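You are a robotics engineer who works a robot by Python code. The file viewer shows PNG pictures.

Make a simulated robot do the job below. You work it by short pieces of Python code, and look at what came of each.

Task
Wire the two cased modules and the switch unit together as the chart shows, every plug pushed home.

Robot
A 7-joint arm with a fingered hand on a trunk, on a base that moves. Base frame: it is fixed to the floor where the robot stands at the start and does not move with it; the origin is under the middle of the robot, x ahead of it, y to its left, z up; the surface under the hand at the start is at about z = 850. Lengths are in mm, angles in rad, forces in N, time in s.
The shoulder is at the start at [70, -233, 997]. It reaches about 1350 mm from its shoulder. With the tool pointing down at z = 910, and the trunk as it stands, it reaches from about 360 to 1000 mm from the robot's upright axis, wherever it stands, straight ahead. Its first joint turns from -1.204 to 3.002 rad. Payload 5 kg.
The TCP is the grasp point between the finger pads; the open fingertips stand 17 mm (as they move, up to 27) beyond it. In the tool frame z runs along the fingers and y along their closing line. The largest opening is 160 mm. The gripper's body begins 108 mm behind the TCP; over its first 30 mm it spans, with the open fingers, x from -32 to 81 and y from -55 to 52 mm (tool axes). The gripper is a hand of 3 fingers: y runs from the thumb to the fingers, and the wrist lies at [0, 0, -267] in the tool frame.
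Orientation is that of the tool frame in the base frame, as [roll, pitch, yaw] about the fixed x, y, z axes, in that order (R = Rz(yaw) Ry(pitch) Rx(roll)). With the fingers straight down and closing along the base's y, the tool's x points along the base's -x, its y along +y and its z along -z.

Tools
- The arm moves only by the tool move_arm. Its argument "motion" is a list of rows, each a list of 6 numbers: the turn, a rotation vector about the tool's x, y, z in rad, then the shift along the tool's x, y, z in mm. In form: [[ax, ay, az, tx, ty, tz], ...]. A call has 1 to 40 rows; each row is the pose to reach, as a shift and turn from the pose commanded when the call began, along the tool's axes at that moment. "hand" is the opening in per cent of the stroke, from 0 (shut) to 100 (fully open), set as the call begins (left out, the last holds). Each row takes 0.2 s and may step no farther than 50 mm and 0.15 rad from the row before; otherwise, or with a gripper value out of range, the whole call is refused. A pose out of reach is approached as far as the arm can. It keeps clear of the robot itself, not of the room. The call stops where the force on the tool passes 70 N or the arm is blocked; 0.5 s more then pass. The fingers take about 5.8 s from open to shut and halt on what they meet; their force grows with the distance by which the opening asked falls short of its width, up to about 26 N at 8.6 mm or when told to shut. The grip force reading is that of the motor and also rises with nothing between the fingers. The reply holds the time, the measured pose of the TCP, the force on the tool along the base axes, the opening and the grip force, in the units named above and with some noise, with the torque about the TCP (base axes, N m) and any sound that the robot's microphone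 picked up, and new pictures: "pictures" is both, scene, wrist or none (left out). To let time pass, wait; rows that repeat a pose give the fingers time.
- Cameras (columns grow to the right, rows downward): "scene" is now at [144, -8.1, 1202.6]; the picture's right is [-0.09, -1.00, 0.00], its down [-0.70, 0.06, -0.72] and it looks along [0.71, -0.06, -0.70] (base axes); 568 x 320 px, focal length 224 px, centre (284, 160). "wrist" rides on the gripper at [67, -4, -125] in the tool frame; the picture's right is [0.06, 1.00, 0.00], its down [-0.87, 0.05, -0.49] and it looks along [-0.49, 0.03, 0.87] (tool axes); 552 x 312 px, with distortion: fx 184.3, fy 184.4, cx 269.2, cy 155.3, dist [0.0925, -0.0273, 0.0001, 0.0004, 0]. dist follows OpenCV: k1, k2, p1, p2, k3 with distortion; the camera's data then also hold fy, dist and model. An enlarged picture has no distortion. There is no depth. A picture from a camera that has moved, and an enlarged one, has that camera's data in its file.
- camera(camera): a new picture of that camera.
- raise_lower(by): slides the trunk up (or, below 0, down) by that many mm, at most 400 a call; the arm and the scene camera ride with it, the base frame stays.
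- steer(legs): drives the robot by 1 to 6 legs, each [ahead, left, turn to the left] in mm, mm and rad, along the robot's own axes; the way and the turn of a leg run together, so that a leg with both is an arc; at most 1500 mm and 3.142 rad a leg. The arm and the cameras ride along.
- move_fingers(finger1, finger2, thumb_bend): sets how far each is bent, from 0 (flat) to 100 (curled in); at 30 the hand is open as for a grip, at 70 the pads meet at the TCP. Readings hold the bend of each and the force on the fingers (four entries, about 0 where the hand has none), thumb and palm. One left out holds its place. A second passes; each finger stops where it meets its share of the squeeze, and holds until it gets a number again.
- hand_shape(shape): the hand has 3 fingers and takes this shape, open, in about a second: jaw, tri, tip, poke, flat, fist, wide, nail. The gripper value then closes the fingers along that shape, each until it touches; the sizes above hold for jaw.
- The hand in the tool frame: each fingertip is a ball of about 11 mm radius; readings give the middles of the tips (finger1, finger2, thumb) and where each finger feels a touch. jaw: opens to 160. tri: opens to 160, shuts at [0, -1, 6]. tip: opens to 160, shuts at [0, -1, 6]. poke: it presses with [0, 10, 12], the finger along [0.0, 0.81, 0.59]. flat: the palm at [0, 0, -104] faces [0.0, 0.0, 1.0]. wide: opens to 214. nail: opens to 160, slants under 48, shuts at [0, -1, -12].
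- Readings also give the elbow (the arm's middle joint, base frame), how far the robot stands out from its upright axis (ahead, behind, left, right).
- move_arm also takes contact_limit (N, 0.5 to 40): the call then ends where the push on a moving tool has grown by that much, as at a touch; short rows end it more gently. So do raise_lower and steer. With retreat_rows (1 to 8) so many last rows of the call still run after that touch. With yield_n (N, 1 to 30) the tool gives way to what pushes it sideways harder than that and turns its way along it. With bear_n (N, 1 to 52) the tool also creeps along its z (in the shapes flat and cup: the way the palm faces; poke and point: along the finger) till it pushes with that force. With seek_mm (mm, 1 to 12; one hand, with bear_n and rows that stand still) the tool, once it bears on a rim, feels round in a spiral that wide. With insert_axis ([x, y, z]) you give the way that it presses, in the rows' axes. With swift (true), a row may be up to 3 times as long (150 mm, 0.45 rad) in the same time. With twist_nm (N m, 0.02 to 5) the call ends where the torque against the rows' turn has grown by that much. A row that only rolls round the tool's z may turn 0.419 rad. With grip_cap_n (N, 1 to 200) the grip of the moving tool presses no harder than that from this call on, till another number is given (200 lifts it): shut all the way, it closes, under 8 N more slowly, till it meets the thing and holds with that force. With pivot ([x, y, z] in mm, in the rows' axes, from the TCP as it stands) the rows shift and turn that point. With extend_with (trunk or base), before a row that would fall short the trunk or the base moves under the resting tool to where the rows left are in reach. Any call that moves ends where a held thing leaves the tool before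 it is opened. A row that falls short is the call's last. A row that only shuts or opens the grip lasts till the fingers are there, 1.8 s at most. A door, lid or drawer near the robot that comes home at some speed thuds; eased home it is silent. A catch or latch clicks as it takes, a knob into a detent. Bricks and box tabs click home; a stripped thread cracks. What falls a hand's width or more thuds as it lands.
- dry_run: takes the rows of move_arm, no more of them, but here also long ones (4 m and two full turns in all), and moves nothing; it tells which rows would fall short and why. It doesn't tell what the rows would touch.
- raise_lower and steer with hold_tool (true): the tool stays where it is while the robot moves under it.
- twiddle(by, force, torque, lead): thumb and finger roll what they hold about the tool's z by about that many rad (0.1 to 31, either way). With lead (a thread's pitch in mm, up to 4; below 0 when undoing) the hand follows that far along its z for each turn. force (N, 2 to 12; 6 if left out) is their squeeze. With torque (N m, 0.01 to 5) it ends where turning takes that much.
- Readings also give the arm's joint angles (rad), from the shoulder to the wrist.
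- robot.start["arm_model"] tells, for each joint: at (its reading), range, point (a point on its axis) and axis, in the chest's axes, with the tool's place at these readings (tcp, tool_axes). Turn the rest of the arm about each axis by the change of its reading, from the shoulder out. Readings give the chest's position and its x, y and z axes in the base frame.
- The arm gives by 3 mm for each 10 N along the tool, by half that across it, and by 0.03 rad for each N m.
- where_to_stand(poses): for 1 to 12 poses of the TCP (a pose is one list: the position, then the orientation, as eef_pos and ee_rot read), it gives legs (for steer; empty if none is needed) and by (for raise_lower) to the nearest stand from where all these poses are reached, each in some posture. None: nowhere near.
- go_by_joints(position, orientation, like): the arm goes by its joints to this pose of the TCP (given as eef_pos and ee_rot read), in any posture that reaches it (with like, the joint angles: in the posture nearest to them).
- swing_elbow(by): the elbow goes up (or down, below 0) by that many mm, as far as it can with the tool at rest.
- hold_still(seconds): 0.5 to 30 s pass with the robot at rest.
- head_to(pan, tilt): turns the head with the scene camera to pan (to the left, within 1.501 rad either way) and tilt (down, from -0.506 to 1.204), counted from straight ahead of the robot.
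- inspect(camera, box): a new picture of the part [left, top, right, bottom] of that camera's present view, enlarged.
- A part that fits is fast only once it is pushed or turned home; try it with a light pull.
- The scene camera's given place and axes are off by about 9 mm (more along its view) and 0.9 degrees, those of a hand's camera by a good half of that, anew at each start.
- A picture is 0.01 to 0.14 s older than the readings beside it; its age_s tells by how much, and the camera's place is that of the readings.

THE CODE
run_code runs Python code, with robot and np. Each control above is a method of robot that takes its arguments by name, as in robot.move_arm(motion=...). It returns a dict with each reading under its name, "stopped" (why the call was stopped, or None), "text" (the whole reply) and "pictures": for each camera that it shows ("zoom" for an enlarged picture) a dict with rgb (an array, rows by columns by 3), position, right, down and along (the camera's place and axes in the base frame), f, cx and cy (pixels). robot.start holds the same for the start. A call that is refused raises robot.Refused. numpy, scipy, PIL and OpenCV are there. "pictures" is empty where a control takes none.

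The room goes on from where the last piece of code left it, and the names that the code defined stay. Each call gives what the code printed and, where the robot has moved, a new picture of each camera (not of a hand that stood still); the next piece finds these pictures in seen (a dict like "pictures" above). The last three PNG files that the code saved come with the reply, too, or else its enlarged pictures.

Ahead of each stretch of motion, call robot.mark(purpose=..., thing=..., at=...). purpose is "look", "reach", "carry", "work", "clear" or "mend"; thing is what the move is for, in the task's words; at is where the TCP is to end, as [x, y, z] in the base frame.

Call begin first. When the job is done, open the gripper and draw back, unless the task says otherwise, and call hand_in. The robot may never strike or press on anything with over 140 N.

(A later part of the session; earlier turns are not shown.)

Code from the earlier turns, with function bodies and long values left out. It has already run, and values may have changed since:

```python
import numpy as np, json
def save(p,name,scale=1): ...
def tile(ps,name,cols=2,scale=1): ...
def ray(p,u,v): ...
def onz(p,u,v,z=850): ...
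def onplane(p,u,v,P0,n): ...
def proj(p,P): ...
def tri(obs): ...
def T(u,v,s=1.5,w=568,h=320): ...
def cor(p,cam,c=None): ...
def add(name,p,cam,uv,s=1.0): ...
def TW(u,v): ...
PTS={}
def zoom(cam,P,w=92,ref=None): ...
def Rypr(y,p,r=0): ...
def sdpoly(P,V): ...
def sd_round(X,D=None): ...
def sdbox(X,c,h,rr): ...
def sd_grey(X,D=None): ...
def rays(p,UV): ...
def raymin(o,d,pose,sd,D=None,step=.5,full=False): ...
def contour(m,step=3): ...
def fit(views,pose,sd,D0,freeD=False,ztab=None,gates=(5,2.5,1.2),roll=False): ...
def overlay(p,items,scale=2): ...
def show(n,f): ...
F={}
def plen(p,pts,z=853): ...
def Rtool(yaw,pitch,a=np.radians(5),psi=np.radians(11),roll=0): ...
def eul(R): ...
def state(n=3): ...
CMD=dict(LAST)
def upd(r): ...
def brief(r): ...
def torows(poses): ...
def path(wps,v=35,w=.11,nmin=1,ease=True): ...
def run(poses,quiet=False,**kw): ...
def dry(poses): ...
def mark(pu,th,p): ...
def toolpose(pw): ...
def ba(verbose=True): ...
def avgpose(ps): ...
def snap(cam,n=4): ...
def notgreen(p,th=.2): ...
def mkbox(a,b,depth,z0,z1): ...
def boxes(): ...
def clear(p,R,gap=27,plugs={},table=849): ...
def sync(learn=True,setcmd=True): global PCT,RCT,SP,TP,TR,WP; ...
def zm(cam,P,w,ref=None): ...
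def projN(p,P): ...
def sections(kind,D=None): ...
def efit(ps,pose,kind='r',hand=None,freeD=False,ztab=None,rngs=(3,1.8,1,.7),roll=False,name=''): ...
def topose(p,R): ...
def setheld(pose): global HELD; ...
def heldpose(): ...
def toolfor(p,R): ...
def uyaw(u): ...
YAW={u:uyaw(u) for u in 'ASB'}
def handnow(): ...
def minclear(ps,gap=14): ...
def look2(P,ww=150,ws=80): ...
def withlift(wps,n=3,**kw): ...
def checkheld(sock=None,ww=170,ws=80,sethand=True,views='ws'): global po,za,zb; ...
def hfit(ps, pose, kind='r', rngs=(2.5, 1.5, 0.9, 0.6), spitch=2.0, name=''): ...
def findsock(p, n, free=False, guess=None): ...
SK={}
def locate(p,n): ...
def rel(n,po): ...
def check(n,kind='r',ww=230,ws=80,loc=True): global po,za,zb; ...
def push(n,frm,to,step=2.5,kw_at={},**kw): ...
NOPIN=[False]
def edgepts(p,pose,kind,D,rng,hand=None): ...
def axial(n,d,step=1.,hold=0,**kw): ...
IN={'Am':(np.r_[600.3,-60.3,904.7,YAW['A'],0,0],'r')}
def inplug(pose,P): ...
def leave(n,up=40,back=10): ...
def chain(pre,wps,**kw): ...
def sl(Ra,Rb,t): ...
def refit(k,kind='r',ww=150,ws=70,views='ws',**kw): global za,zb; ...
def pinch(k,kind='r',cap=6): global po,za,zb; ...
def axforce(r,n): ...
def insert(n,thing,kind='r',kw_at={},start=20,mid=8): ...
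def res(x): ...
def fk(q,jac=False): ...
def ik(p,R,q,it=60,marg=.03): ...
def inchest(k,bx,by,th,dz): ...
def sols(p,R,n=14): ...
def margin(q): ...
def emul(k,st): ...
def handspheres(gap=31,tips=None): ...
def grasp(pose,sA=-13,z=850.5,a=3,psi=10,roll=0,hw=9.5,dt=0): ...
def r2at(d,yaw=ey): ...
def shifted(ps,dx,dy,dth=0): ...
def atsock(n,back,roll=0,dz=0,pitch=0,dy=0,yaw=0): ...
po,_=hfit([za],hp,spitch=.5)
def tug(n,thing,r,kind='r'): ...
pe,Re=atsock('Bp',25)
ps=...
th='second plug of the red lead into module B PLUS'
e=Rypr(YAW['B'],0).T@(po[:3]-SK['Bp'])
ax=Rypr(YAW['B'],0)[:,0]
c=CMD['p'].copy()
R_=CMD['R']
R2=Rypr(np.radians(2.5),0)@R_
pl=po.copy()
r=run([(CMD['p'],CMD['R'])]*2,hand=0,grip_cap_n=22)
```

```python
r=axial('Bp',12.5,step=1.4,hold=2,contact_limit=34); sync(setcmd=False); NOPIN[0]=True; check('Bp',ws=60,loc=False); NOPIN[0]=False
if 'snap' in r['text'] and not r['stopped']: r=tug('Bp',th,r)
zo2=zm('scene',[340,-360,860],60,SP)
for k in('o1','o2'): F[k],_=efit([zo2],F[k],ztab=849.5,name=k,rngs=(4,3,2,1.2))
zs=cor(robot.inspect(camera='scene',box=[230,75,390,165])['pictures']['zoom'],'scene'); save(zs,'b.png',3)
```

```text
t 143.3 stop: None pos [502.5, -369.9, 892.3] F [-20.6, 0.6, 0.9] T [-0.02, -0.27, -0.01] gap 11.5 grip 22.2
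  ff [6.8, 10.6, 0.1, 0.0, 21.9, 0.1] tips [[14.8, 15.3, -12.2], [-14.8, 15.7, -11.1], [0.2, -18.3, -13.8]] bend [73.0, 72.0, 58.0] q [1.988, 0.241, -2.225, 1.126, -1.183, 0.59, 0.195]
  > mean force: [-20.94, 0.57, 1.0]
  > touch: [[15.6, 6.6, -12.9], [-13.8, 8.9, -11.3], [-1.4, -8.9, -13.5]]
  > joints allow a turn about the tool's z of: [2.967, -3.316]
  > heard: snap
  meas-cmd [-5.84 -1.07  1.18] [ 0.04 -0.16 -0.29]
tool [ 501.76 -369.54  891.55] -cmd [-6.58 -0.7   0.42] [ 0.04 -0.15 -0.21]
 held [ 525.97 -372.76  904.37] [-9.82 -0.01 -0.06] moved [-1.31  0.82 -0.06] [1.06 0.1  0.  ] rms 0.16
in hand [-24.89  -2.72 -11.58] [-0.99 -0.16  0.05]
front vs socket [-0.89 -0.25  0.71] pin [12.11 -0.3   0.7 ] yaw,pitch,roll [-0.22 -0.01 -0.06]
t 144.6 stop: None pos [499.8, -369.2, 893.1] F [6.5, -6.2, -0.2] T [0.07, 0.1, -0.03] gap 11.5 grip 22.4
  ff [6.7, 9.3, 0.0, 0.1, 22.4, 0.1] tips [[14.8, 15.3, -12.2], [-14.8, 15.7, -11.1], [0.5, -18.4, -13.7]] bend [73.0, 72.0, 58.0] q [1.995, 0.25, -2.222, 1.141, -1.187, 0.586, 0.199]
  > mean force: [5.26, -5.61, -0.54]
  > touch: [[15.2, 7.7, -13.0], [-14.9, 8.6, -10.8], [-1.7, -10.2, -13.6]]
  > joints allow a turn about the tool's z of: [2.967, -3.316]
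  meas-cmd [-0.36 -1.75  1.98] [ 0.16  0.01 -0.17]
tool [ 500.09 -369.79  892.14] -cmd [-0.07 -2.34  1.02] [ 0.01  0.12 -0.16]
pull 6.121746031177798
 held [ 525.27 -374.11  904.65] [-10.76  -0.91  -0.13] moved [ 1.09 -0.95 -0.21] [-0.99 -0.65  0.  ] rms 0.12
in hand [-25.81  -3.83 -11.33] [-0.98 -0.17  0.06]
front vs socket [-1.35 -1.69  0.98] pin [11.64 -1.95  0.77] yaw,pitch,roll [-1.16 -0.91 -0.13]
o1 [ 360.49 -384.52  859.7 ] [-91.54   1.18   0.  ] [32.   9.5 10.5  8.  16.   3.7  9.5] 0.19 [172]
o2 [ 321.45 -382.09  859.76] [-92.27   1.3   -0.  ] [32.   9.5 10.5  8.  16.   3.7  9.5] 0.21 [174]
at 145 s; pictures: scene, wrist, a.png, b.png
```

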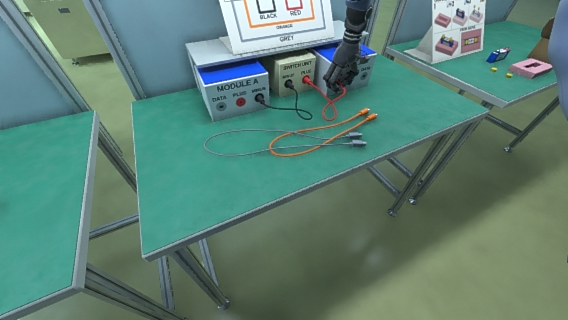

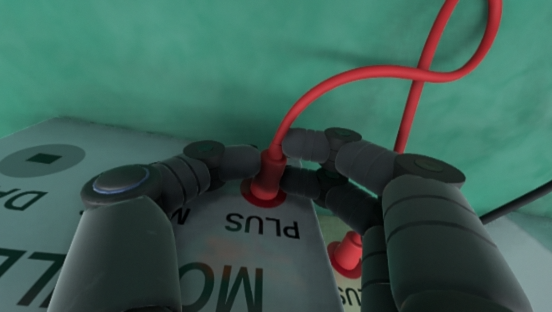

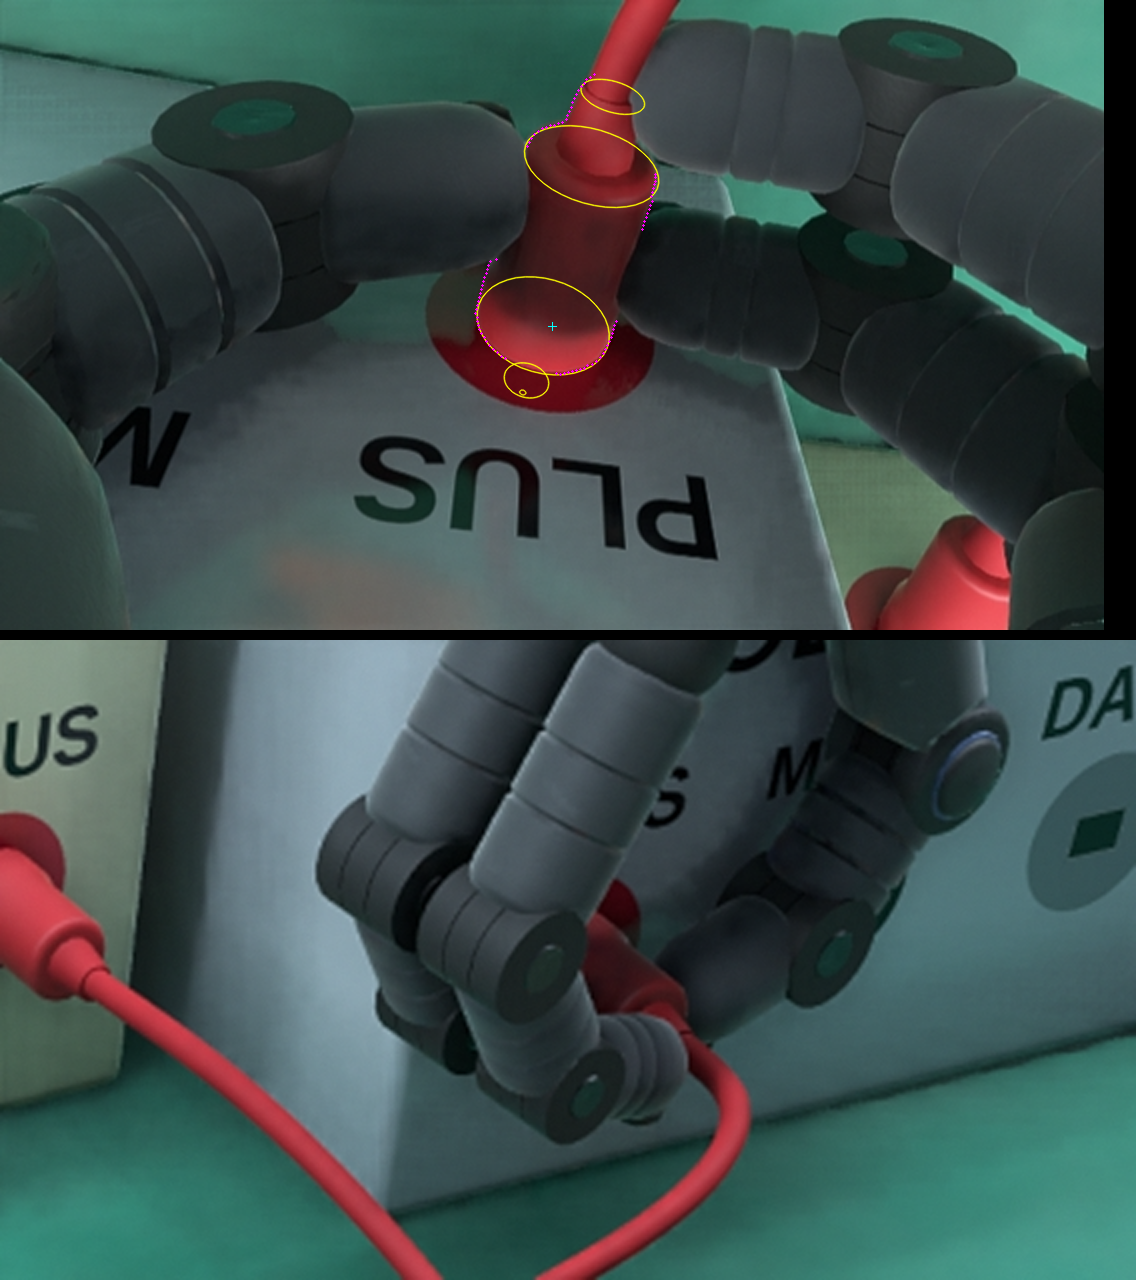

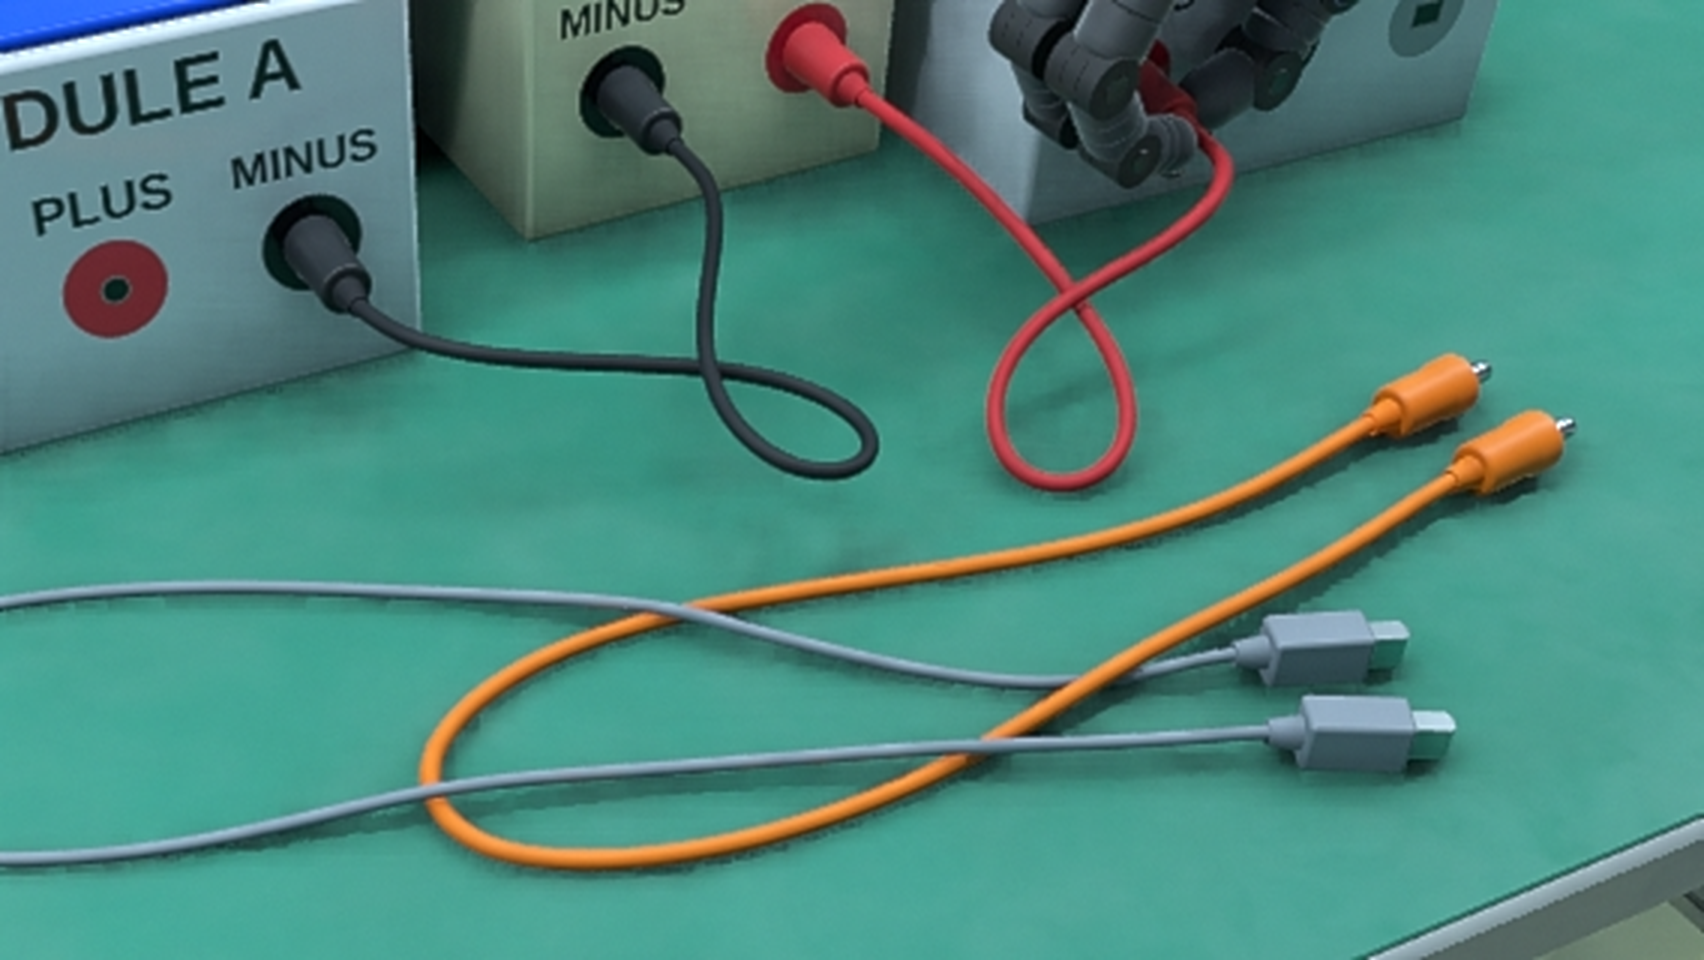

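```python
IN['Bp']=(np.r_[526,-373,904,YAW['B'],0,0],'r')
PL={k:(F[k],'r') for k in('o1','o2')}
oy=(F['o1'][3]+F['o2'][3])/2; Ro=Rypr(oy,0); mid=(F['o1'][:3]+F['o2'][:3])/2
Rw=Rtool(oy+np.pi/2,0,0,0,np.radians(9))
def thumbat(P,R): return (np.array(P)-R@[0,-27.5,-13],R)
def tw(s,t,h): P=mid+Ro@[s,t,0]; P[2]=849.5+h; return thumbat(P,Rw)
SW_=[tw(-21,0,45),tw(-21,0,18),tw(-21,-6,15.5),tw(-22,-36,15.5),tw(-22,-31,42)]
for p,R in SW_: print(clear(p,R,31,PL,849.5))
gp,gR=grasp(F['o1'],sA=-13.5,a=4,roll=1.5,z=850.6)
R_=CMD['R']; p0=CMD['p']+ax*1.5+[0,-1,0]
pre=[(p0,R_),(p0,R_),(p0,R_),(p0-ax*1,R_),(p0-ax*2+[0,0,7],R_)]
ps1=chain(pre,[(p0-ax*10+[0,0,38],R_),([420,-355,925],sl(R_,Rw,.6)),(SW_[0][0]+[0,0,6],Rw)],v=30)
ps2=chain(ps1,SW_[1:]+[(gp+[0,0,38],gR)],v=9,w=.14)[len(ps1):]
print(len(ps1),len(ps2)); dry(ps1[::3]+ps2[::2]+[(gp,gR)])
mark('clear','second plug of the red lead',ps1[7][0])
r=run(ps1,hand=19.5); sync()
za=zm('wrist',mid+Ro@[-14,0,0],200,WP)
for k in('o1','o2'): F[k],ims=efit([za],F[k],hand=handnow(),ztab=849.5,name=k)
tile([overlay(za,[(F[k],'r') for k in('o1','o2')])],'a.png',1)
```

```text
{'o1': [43.4, 34.2, 18.6], 'o2': [33.5, 42.9, 18.6], 'table': [38.9, 38.9, 34.3]}
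{'o1': [32.9, 19.1, 0.1], 'o2': [18.1, 32.1, 0.1], 'table': [11.9, 11.9, 7.3]}
{'o1': [36.8, 19.4, 4.8], 'o2': [16.9, 27.3, -6.4], 'table': [9.4, 9.4, 4.8]}
{'o1': [63.0, 37.4, 34.2], 'o2': [30.4, 17.9, -3.7], 'table': [9.4, 9.4, 4.8]}
{'o1': [65.6, 42.7, 39.1], 'o2': [37.3, 31.9, 13.0], 'table': [35.9, 35.9, 31.3]}
13 25
19 rows; every row is in reach
fingertips at the last pose, as now bent (base frame): [[372.0, -343.0, 863.0], [378.0, -373.0, 866.0], [342.0, -363.0, 865.0]]
t 147.6 stop: None pos [344.4, -331.6, 893.5] F [0.0, -1.0, 0.0] T [0.03, 0.0, -0.01] gap 30.6 grip 0.0
  ff [0.0, 0.0, 0.0, 0.0, 0.0, 0.0] tips [[15.2, 26.0, -11.1], [-15.0, 26.3, -12.2], [0.4, -28.4, -12.9]] bend [67.0, 67.0, 52.0] q [2.068, 0.527, -2.159, 1.534, -1.222, 0.576, 0.297]
  > joints allow a turn about the tool's z of: [2.793, -3.491]
  meas-cmd [1.76 1.54 1.54] [-0.36  0.3   0.09]
tool [ 342.74 -331.49  893.39] -cmd [0.1  1.65 1.42] [-0.31  0.33  0.13]
o1 [ 360.69 -384.05  859.01] [-90.07  -2.22   0.  ] [32.   9.5 10.5  8.  16.   3.7  9.5] 0.18 [39]
o2 [ 321.76 -380.84  859.03] [-91.09  -3.11  -0.  ] [32.   9.5 10.5  8.  16.   3.7  9.5] 0.24 [194]
at 148 s; pictures: scene, wrist, a.png
```

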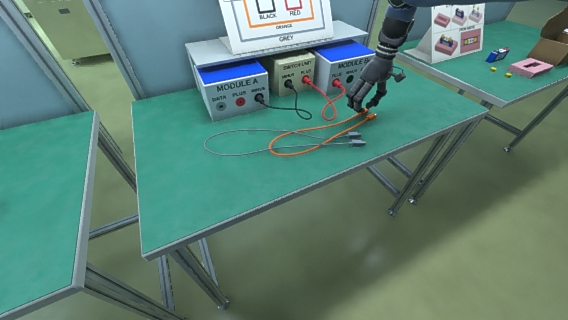

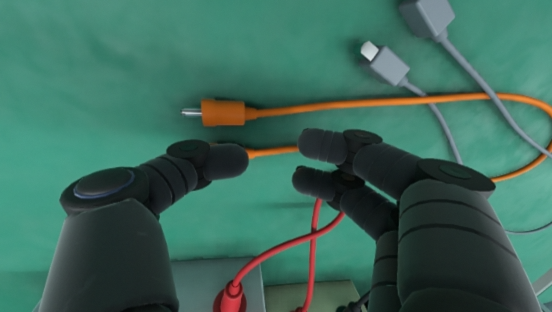

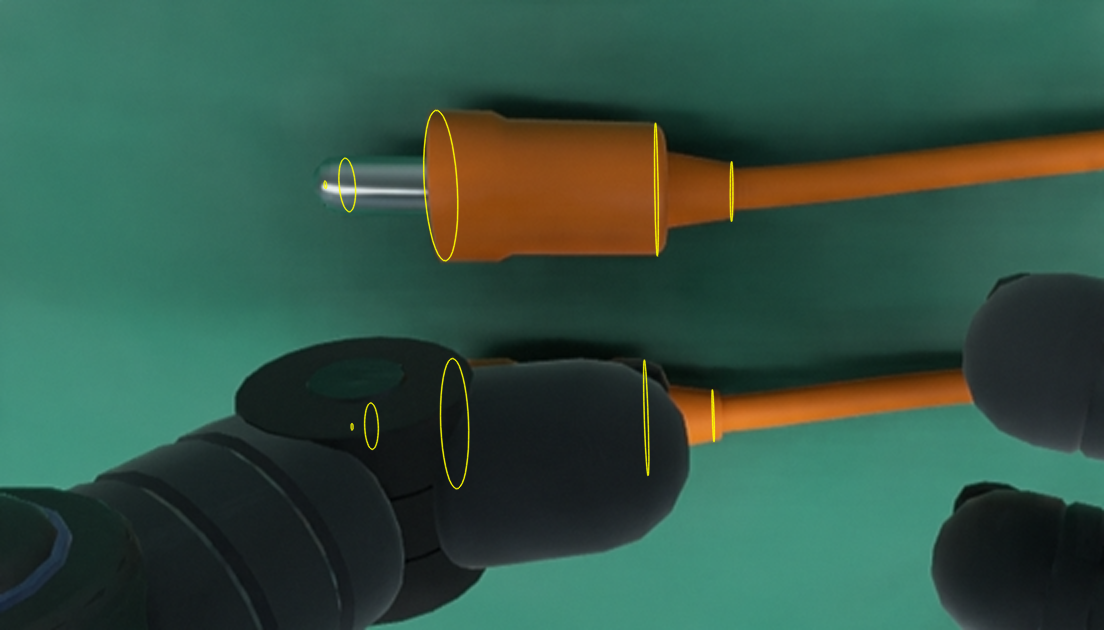

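```python
for k in('o1','o2'): F[k][4]=.02; F[k][2]=859.7
F['o1'][3]=np.radians(-91.5)
mid=(F['o1'][:3]+F['o2'][:3])/2
SW_=[tw(-21,-1,18),tw(-21,-7,15.5),tw(-22,-37,15.5),tw(-22,-32,42)]
gp,gR=grasp(F['o1'],sA=-13.5,a=4,roll=1.5,z=850.6)
mark('work','orange lead: part its two plugs',SW_[2][0])
ps=path(SW_+[(gp+[0,0,36],gR)],v=9,w=.14)
r=run(ps); sync()
refit('o1',ww=300,views='w',rngs=(4,2.5,1.2,.7))
```

```text
t 153.2 stop: None pos [360.7, -360.5, 885.2] F [-0.9, 0.7, -0.4] T [0.01, 0.01, -0.01] gap 30.6 grip 0.0
  ff [0.0, 0.1, 0.0, 0.0, 0.0, 0.1] tips [[15.2, 26.0, -11.1], [-15.0, 26.3, -12.2], [0.4, -28.4, -12.9]] bend [67.0, 67.0, 52.0] q [2.032, 0.518, -2.087, 1.553, -1.293, 0.328, 1.709]
  > joints allow a turn about the tool's z of: [1.222, -4.887]
  meas-cmd [-0.03 -0.61 -1.4 ] [ 0.48  0.02 -0.04]
tool [ 359.75 -361.76  887.04] -cmd [-0.98 -1.87  0.44] [ 0.37 -0.08  0.01]
o1 [ 361.04 -385.35  859.14] [-91.46  -1.33   0.  ] [32.   9.5 10.5  8.  16.   3.7  9.5] 0.22 [231]
at 153 s; pictures: scene, wrist, a.png
```

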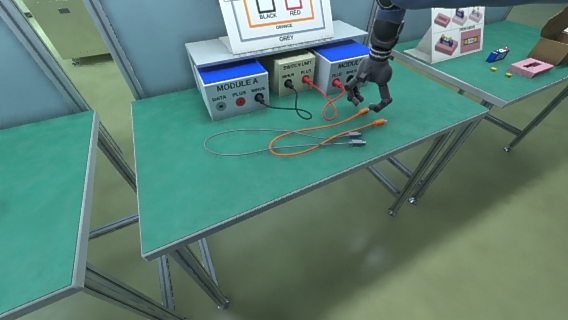

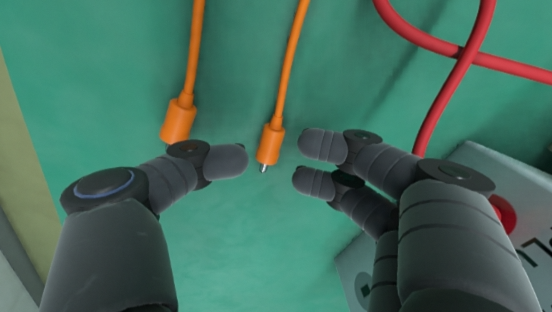

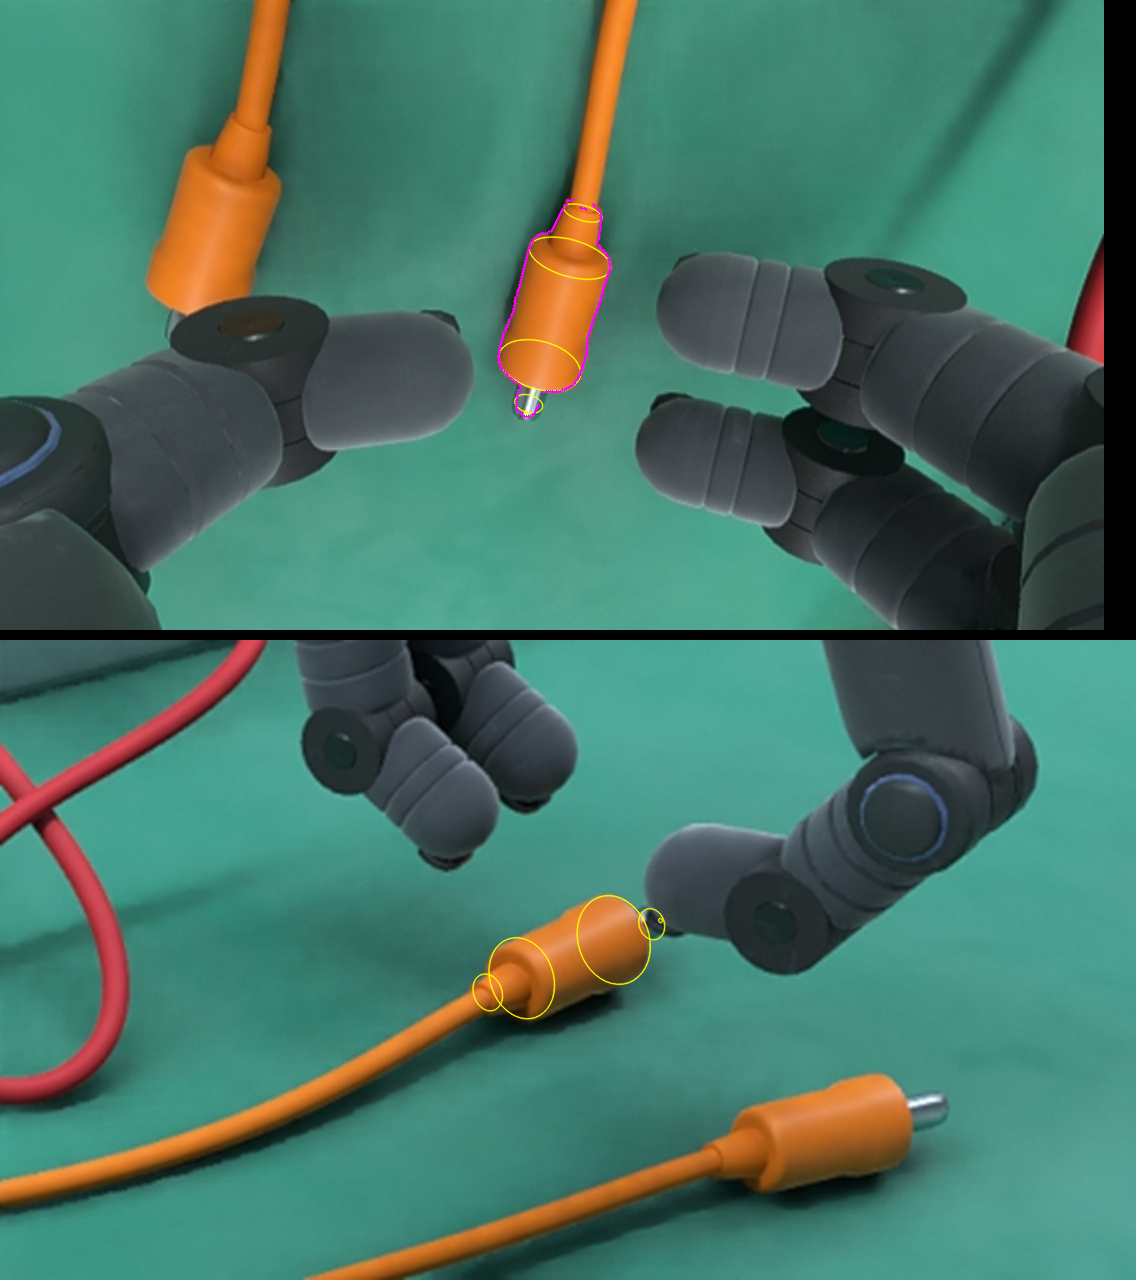

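```python
gp,gR=grasp(F['o1'],sA=-13.5,a=4,roll=1.5,z=850.8)
mark('reach','first plug of the orange lead',gp)
r=run(path([(gp,gR)],v=11),quiet=True); print(r['stopped'],r['force'],r['eef_pos'])
pinch('o1',cap=7)
```

```text
None [-0.4, 0.7, -0.3] [362.5, -361.7, 849.5]
[0.1, 0.4, 1.3] [361.1, -360.7, 849.4]
t 156.8 stop: None pos [361.7, -360.7, 849.5] F [0.1, -0.8, 1.5] T [0.07, -0.01, -0.02] gap 13.3 grip 6.7
  ff [4.2, 3.4, 0.0, 0.1, 5.7, 0.0] tips [[15.6, 16.3, -11.8], [-14.9, 16.2, -12.6], [0.5, -19.6, -12.8]] bend [72.0, 72.0, 57.0] q [1.993, 0.515, -2.105, 1.562, -1.253, 0.284, 1.728]
  > mean force: [0.64, 0.08, 1.72]
  > touch: [[18.0, 8.9, -7.2], [-14.6, 8.1, -11.6], [-2.1, -9.8, -12.0]]
  > joints allow a turn about the tool's z of: [1.222, -4.887]
  meas-cmd [0. 0. 0.] [-0.06 -0.29 -0.06]
tool [ 361.59 -360.86  849.06] -cmd [-0.11 -0.16 -0.44] [-0.06 -0.18 -0.06]
 [ 361.29 -383.53  859.63] [-90.8    0.96   0.  ] [32.   9.5 10.5  8.  16.   3.7  9.5] 0.17 [99]
in hand [-23.11  -3.45  -8.93] [-0.99 -0.16  0.05]
at 157 s; pictures: scene, wrist, a.png
```

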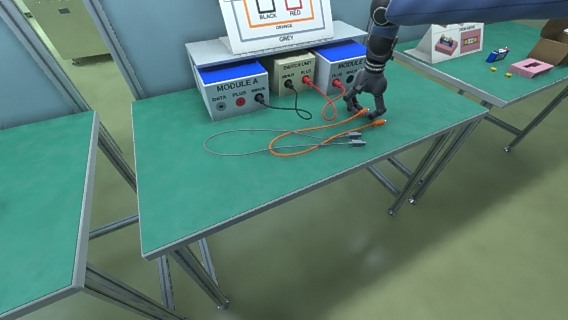

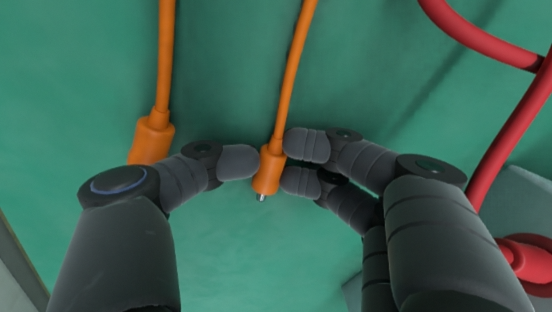

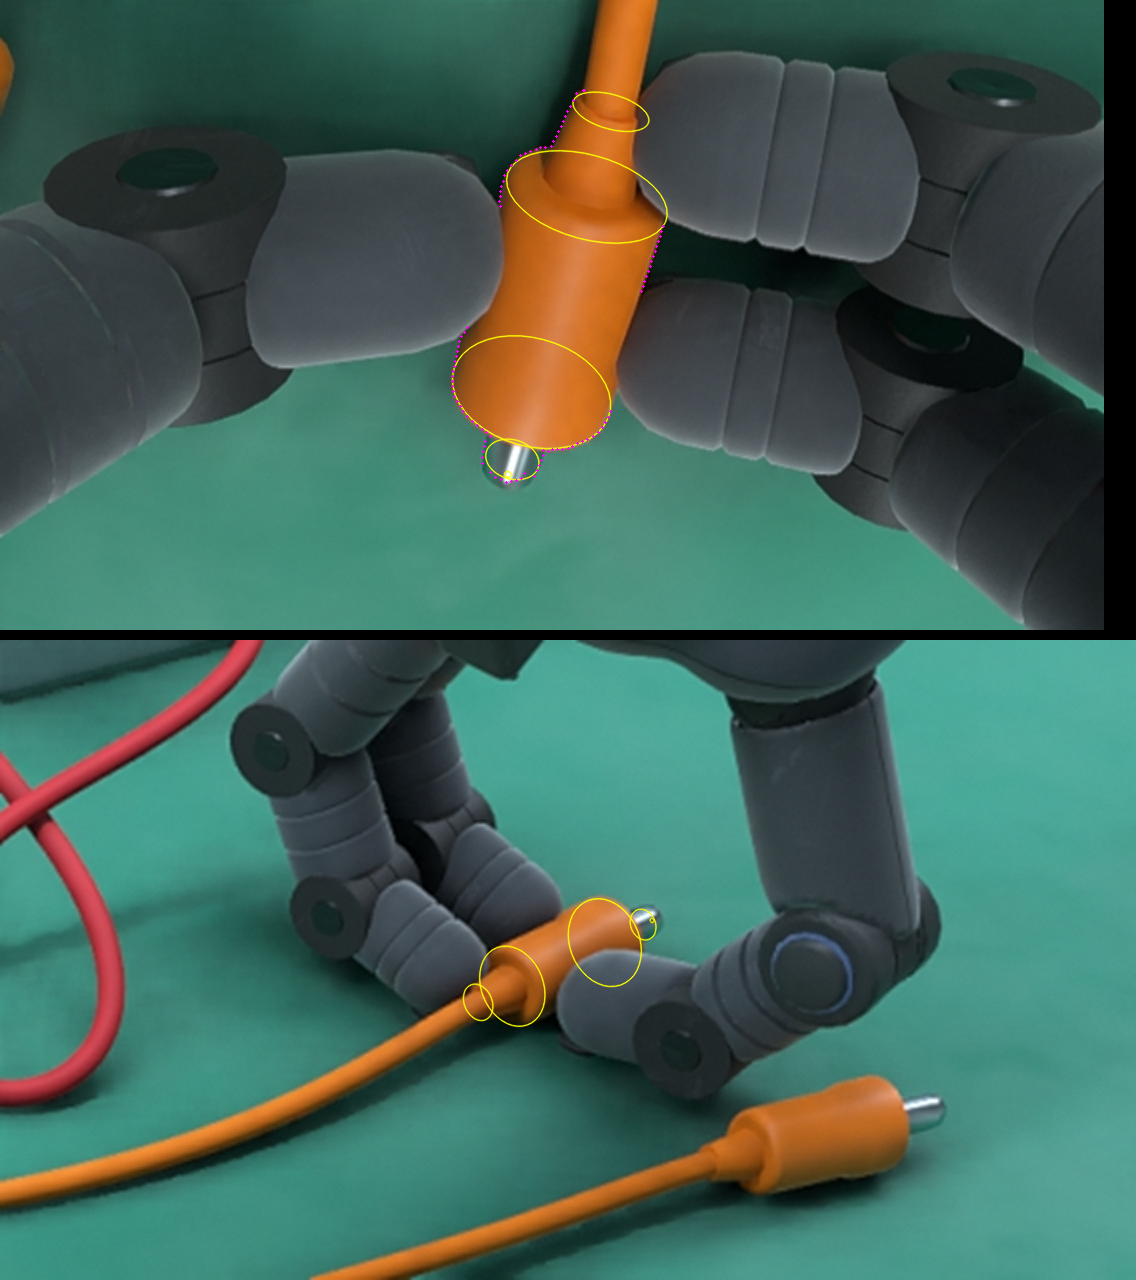

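```python
SK['Ap']=PTS['Ap']+[0,1.8,1.3]; KA=dict(roll=-10,pitch=1)
pe,Re=atsock('Ap',25,**KA); print(pe,clear(*atsock('Ap',0,**KA),12,IN),clear(*atsock('Ap',0,**KA),27,IN))
ps=withlift([([372,-325,920],sl(TR,Re,.12)),([435,-205,965],sl(TR,Re,.55)),([505,-70,960],sl(TR,Re,.9)),([535,12,925],Re),(pe+[-12,3,5],Re),(pe,Re)],n=2,v=32)
dry(ps+[atsock('Ap',-4,**KA)]); print(minclear(ps,12),[clear(p,R,12,IN).get('Am') for p,R in ps][-10:])
mark('carry','first plug of the orange lead to module A PLUS',pe)
r=run(ps,hand=0,grip_cap_n=10); sync()
if not r['stopped']: NOPIN[0]=True; check('Ap',ws=70); NOPIN[0]=False
save(robot.inspect(camera='scene',box=[190,65,410,189])['pictures']['zoom'],'b.png',2)
```

```text
[564.51  14.78 893.96] {'A': (2.5, 1), 'Am': [64.2, 67.6, 12.8], 'table': [42.0, 43.4, 47.6]} {'A': (3.6, 2), 'Am': [71.6, 74.9, 7.2], 'table': [40.9, 42.3, 48.8]}
24 rows; every row is in reach
fingertips at the last pose, as now bent (base frame): [[578.0, 27.0, 900.0], [608.0, 28.0, 901.0], [593.0, -8.0, 907.0]]
[99, 99, 99, 99, 99, 99, 99, 99, 99, 99, 99, 99, 99, 99, 99, 99, 99, 99, 99, 51.6, 41.0, 31.4, 27.5] [None, None, None, [69.5, 53.5, 65.5], [69.4, 56.4, 55.4], [76.4, 68.5, 49.1], [77.3, 71.6, 35.3], [76.5, 71.6, 23.8], [73.3, 69.7, 18.0], [71.2, 68.7, 15.2]]
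t 161.8 stop: None pos [567.3, 13.9, 892.1] F [0.0, 0.8, 0.0] T [0.0, 0.02, 0.0] gap 12.5 grip 10.0
  ff [3.0, 5.0, 0.1, 0.0, 8.3, 0.1] tips [[15.6, 16.3, -11.8], [-14.5, 15.2, -11.1], [0.4, -18.5, -14.5]] bend [73.0, 72.0, 57.0] q [2.1, -0.112, -2.075, 1.466, -1.157, 0.436, 0.833]
  > touch: [[14.3, 7.5, -11.3], [-14.4, 7.5, -10.3], [-2.5, -9.3, -12.8]]
  > joints allow a turn about the tool's z of: [2.269, -2.443]
  meas-cmd [ 2.79 -0.88 -1.86] [-0.16 -0.    0.02]
tool [566.23  14.06 892.47] -cmd [ 1.72 -0.72 -1.5 ] [-0.08  0.05 -0.04]
 held [589.    12.65 903.28] [ -8.19   2.18 -10.09] moved [0.04 0.25 0.45] [ 0.72  1.22 -0.  ] rms 0.18
in hand [-23.22  -3.2   -9.37] [-0.99 -0.15  0.03]
Ap ring off [-1.79 -0.2 ] radius 18.05 inliers 105
Ap at [611.31   7.48 904.61] [-0.58  0.08  1.37]
front vs socket [-22.84   1.67  -1.33] pin [-9.85  1.83 -0.83] yaw,pitch,roll [  0.68   2.18 -10.09]
at 162 s; pictures: scene, wrist, a.png, b.png
```

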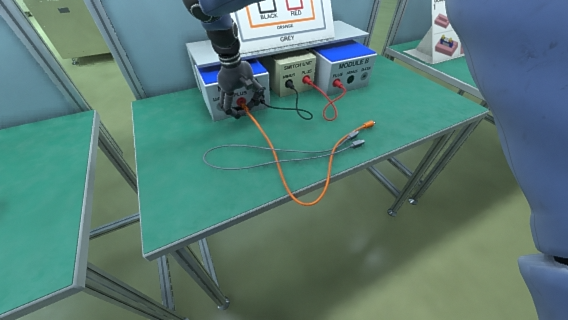

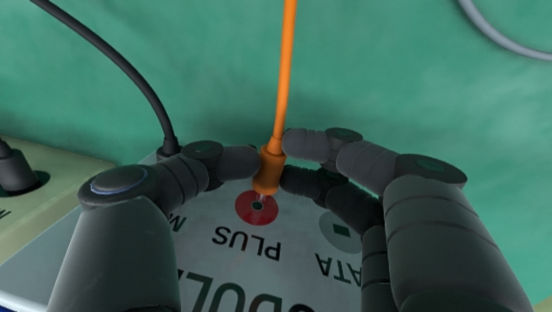

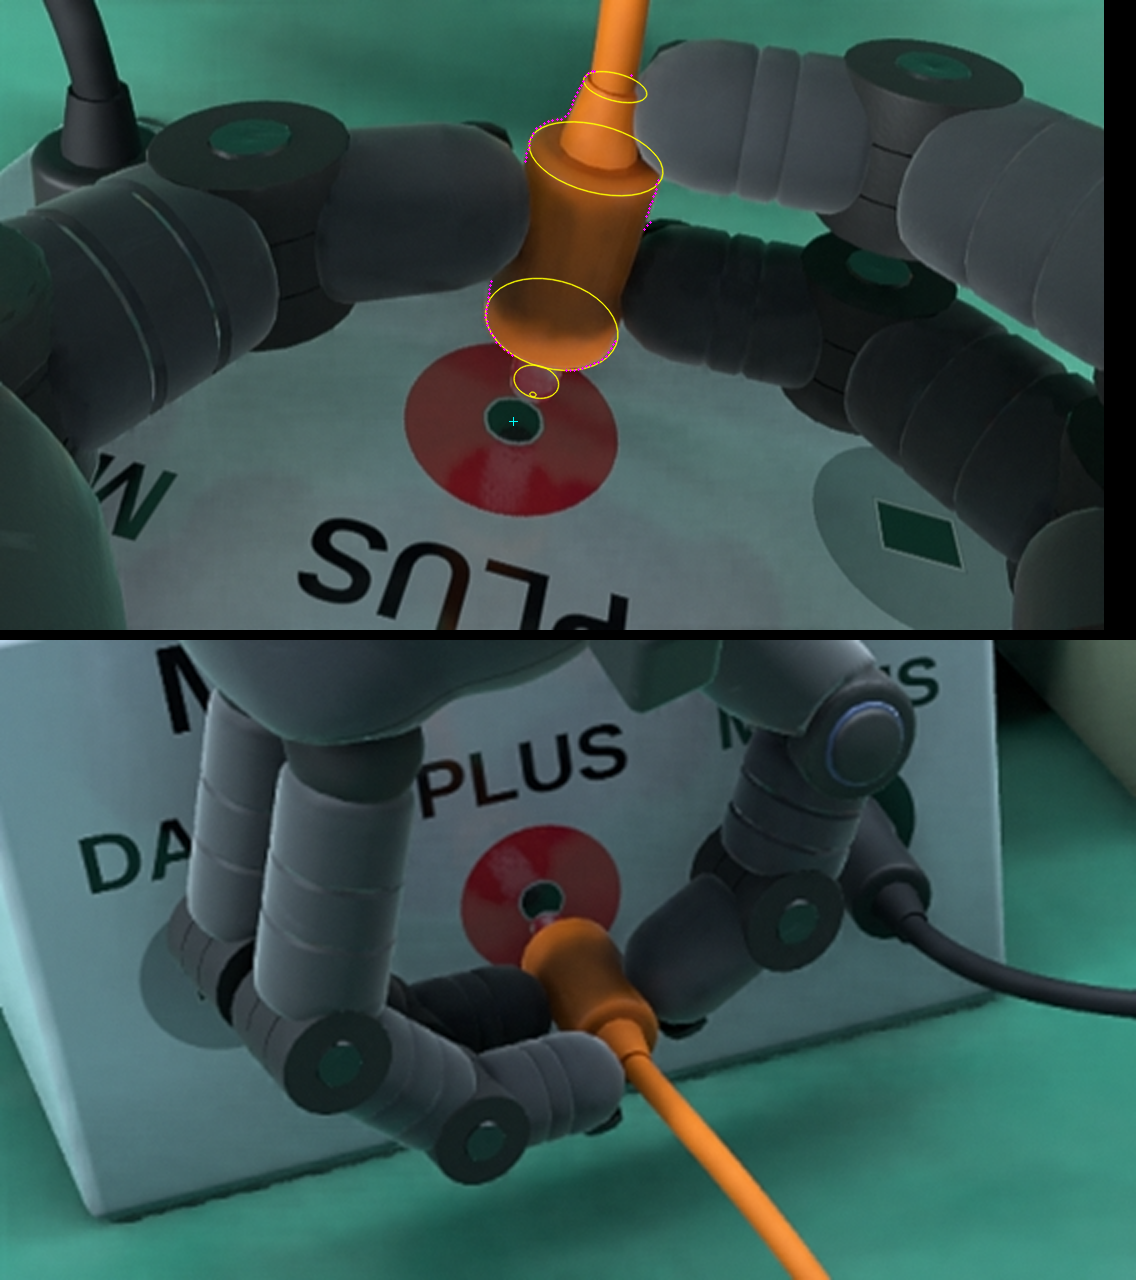

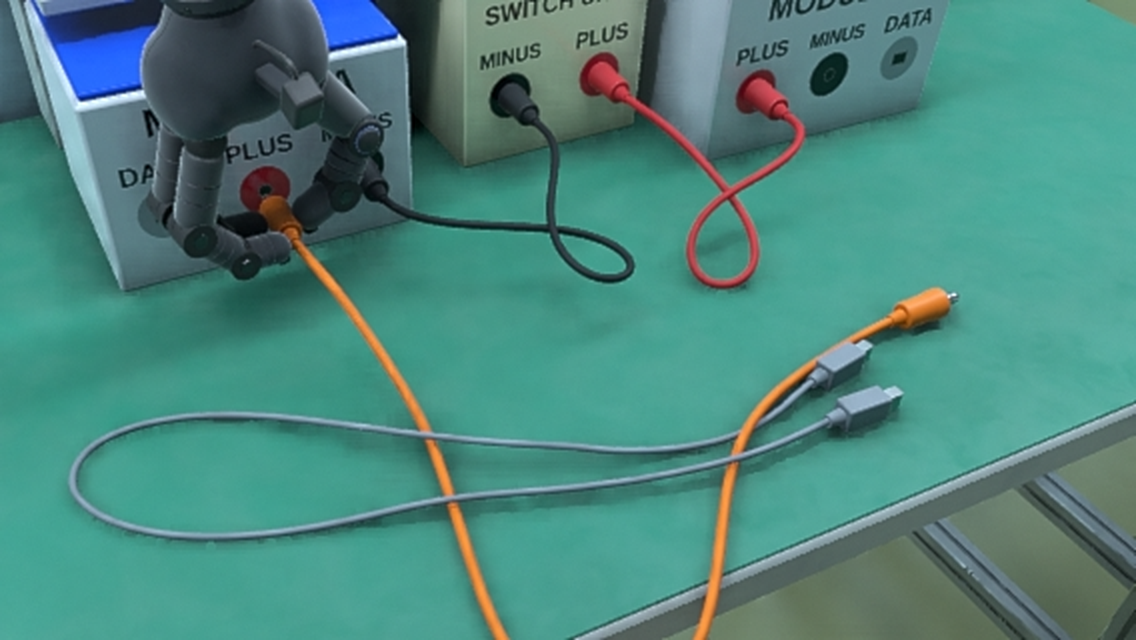

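```python
def insert(n,thing,kind='r',kw_at={},start=20,mid=9,over=5.5):
    mark('work',thing,atsock(n,0,**kw_at)[0])
    r=push(n,start,mid,3,kw_at,contact_limit=9,hand=0,grip_cap_n=16,quiet=True); print('enter',r['stopped'],r['force'])
    if r['stopped']:
        brief(r); sync(); NOPIN[0]=True; check(n,kind); NOPIN[0]=False; return False
    bs=np.arange(mid-1.5,-over-.1,-1.3); ps=[atsock(n,b,**kw_at) for b in bs]
    r=run(ps+ps[-1:]*2,contact_limit=30,hand=0,grip_cap_n=23); sync(setcmd=False)
    NOPIN[0]=True; check(n,kind,ws=60,loc=False); NOPIN[0]=False
    return r
th='first plug of the orange lead into module A PLUS'
r=insert('Ap',th,kw_at=dict(roll=-10,pitch=1.5),start=20.5)
if r and 'snap' in r['text'] and not r['stopped']: r=tug('Ap',th,r)
zs=cor(robot.inspect(camera='scene',box=[250,110,410,210])['pictures']['zoom'],'scene'); save(zs,'b.png',3)
```

```text
enter None [-5.5, 2.3, 0.1]
t 166.1 stop: None pos [588.7, 9.4, 894.2] F [-15.7, 2.6, 2.1] T [-0.01, -0.13, -0.02] gap 11.0 grip 22.9
  ff [9.8, 11.5, 0.0, 0.1, 22.1, 0.0] tips [[15.2, 15.1, -11.9], [-14.5, 15.2, -11.1], [-0.3, -18.0, -14.2]] bend [73.0, 72.0, 58.0] q [2.086, -0.152, -2.094, 1.374, -1.173, 0.475, 0.785]
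  > mean force: [-15.81, 2.12, 1.38]
  > touch: [[14.9, 7.3, -10.7], [-14.1, 9.2, -9.8], [-2.2, -9.0, -13.0]]
  > joints allow a turn about the tool's z of: [2.269, -2.094]
  > heard: snap
  meas-cmd [-5.18  1.06  0.35] [-0.21 -0.02  0.29]
tool [588.93   9.75 894.16] -cmd [-4.94  1.41  0.31] [-0.22 -0.06  0.17]
 held [610.99   8.98 905.26] [ -8.06   3.39 -10.2 ] moved [-0.9   0.6   0.66] [ 0.63  1.79 -0.  ] rms 0.12
in hand [-22.44  -2.46 -10.04] [-0.99 -0.15 -0.  ]
front vs socket [-0.54  1.43  0.65] pin [12.43  1.62  1.42] yaw,pitch,roll [  0.81   3.39 -10.2 ]
t 167.2 stop: None pos [588.1, 9.8, 894.1] F [4.6, -1.7, -1.2] T [0.05, 0.08, -0.02] gap 10.6 grip 23.0
  ff [8.5, 10.3, 0.1, 0.0, 21.2, 0.0] tips [[15.2, 15.1, -11.9], [-14.5, 15.2, -11.1], [-0.3, -18.0, -14.2]] bend [73.0, 72.0, 58.0] q [2.089, -0.147, -2.091, 1.382, -1.176, 0.473, 0.789]
  > mean force: [3.43, -1.21, -0.21]
  > touch: [[14.6, 7.5, -10.6], [-13.4, 7.9, -10.0], [-2.5, -8.5, -13.0]]
  > joints allow a turn about the tool's z of: [2.269, -2.094]
  meas-cmd [1.03 0.39 0.25] [-0.15  0.04  0.23]
tool [587.81   9.43 893.55] -cmd [ 0.74  0.02 -0.3 ] [-0.23 -0.05  0.18]
pull 3.5755322249471675
 held [610.28   8.33 904.87] [ -8.31   3.87 -10.22] moved [ 0.46 -0.31  0.15] [-0.25  0.49  0.  ] rms 0.1
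in hand [-22.85  -2.82 -10.2 ] [-0.99 -0.15 -0.01]
front vs socket [-1.15  0.68  0.26] pin [11.82  0.81  1.14] yaw,pitch,roll [  0.56   3.87 -10.22]
at 167 s; pictures: scene, wrist, a.png, b.png
```

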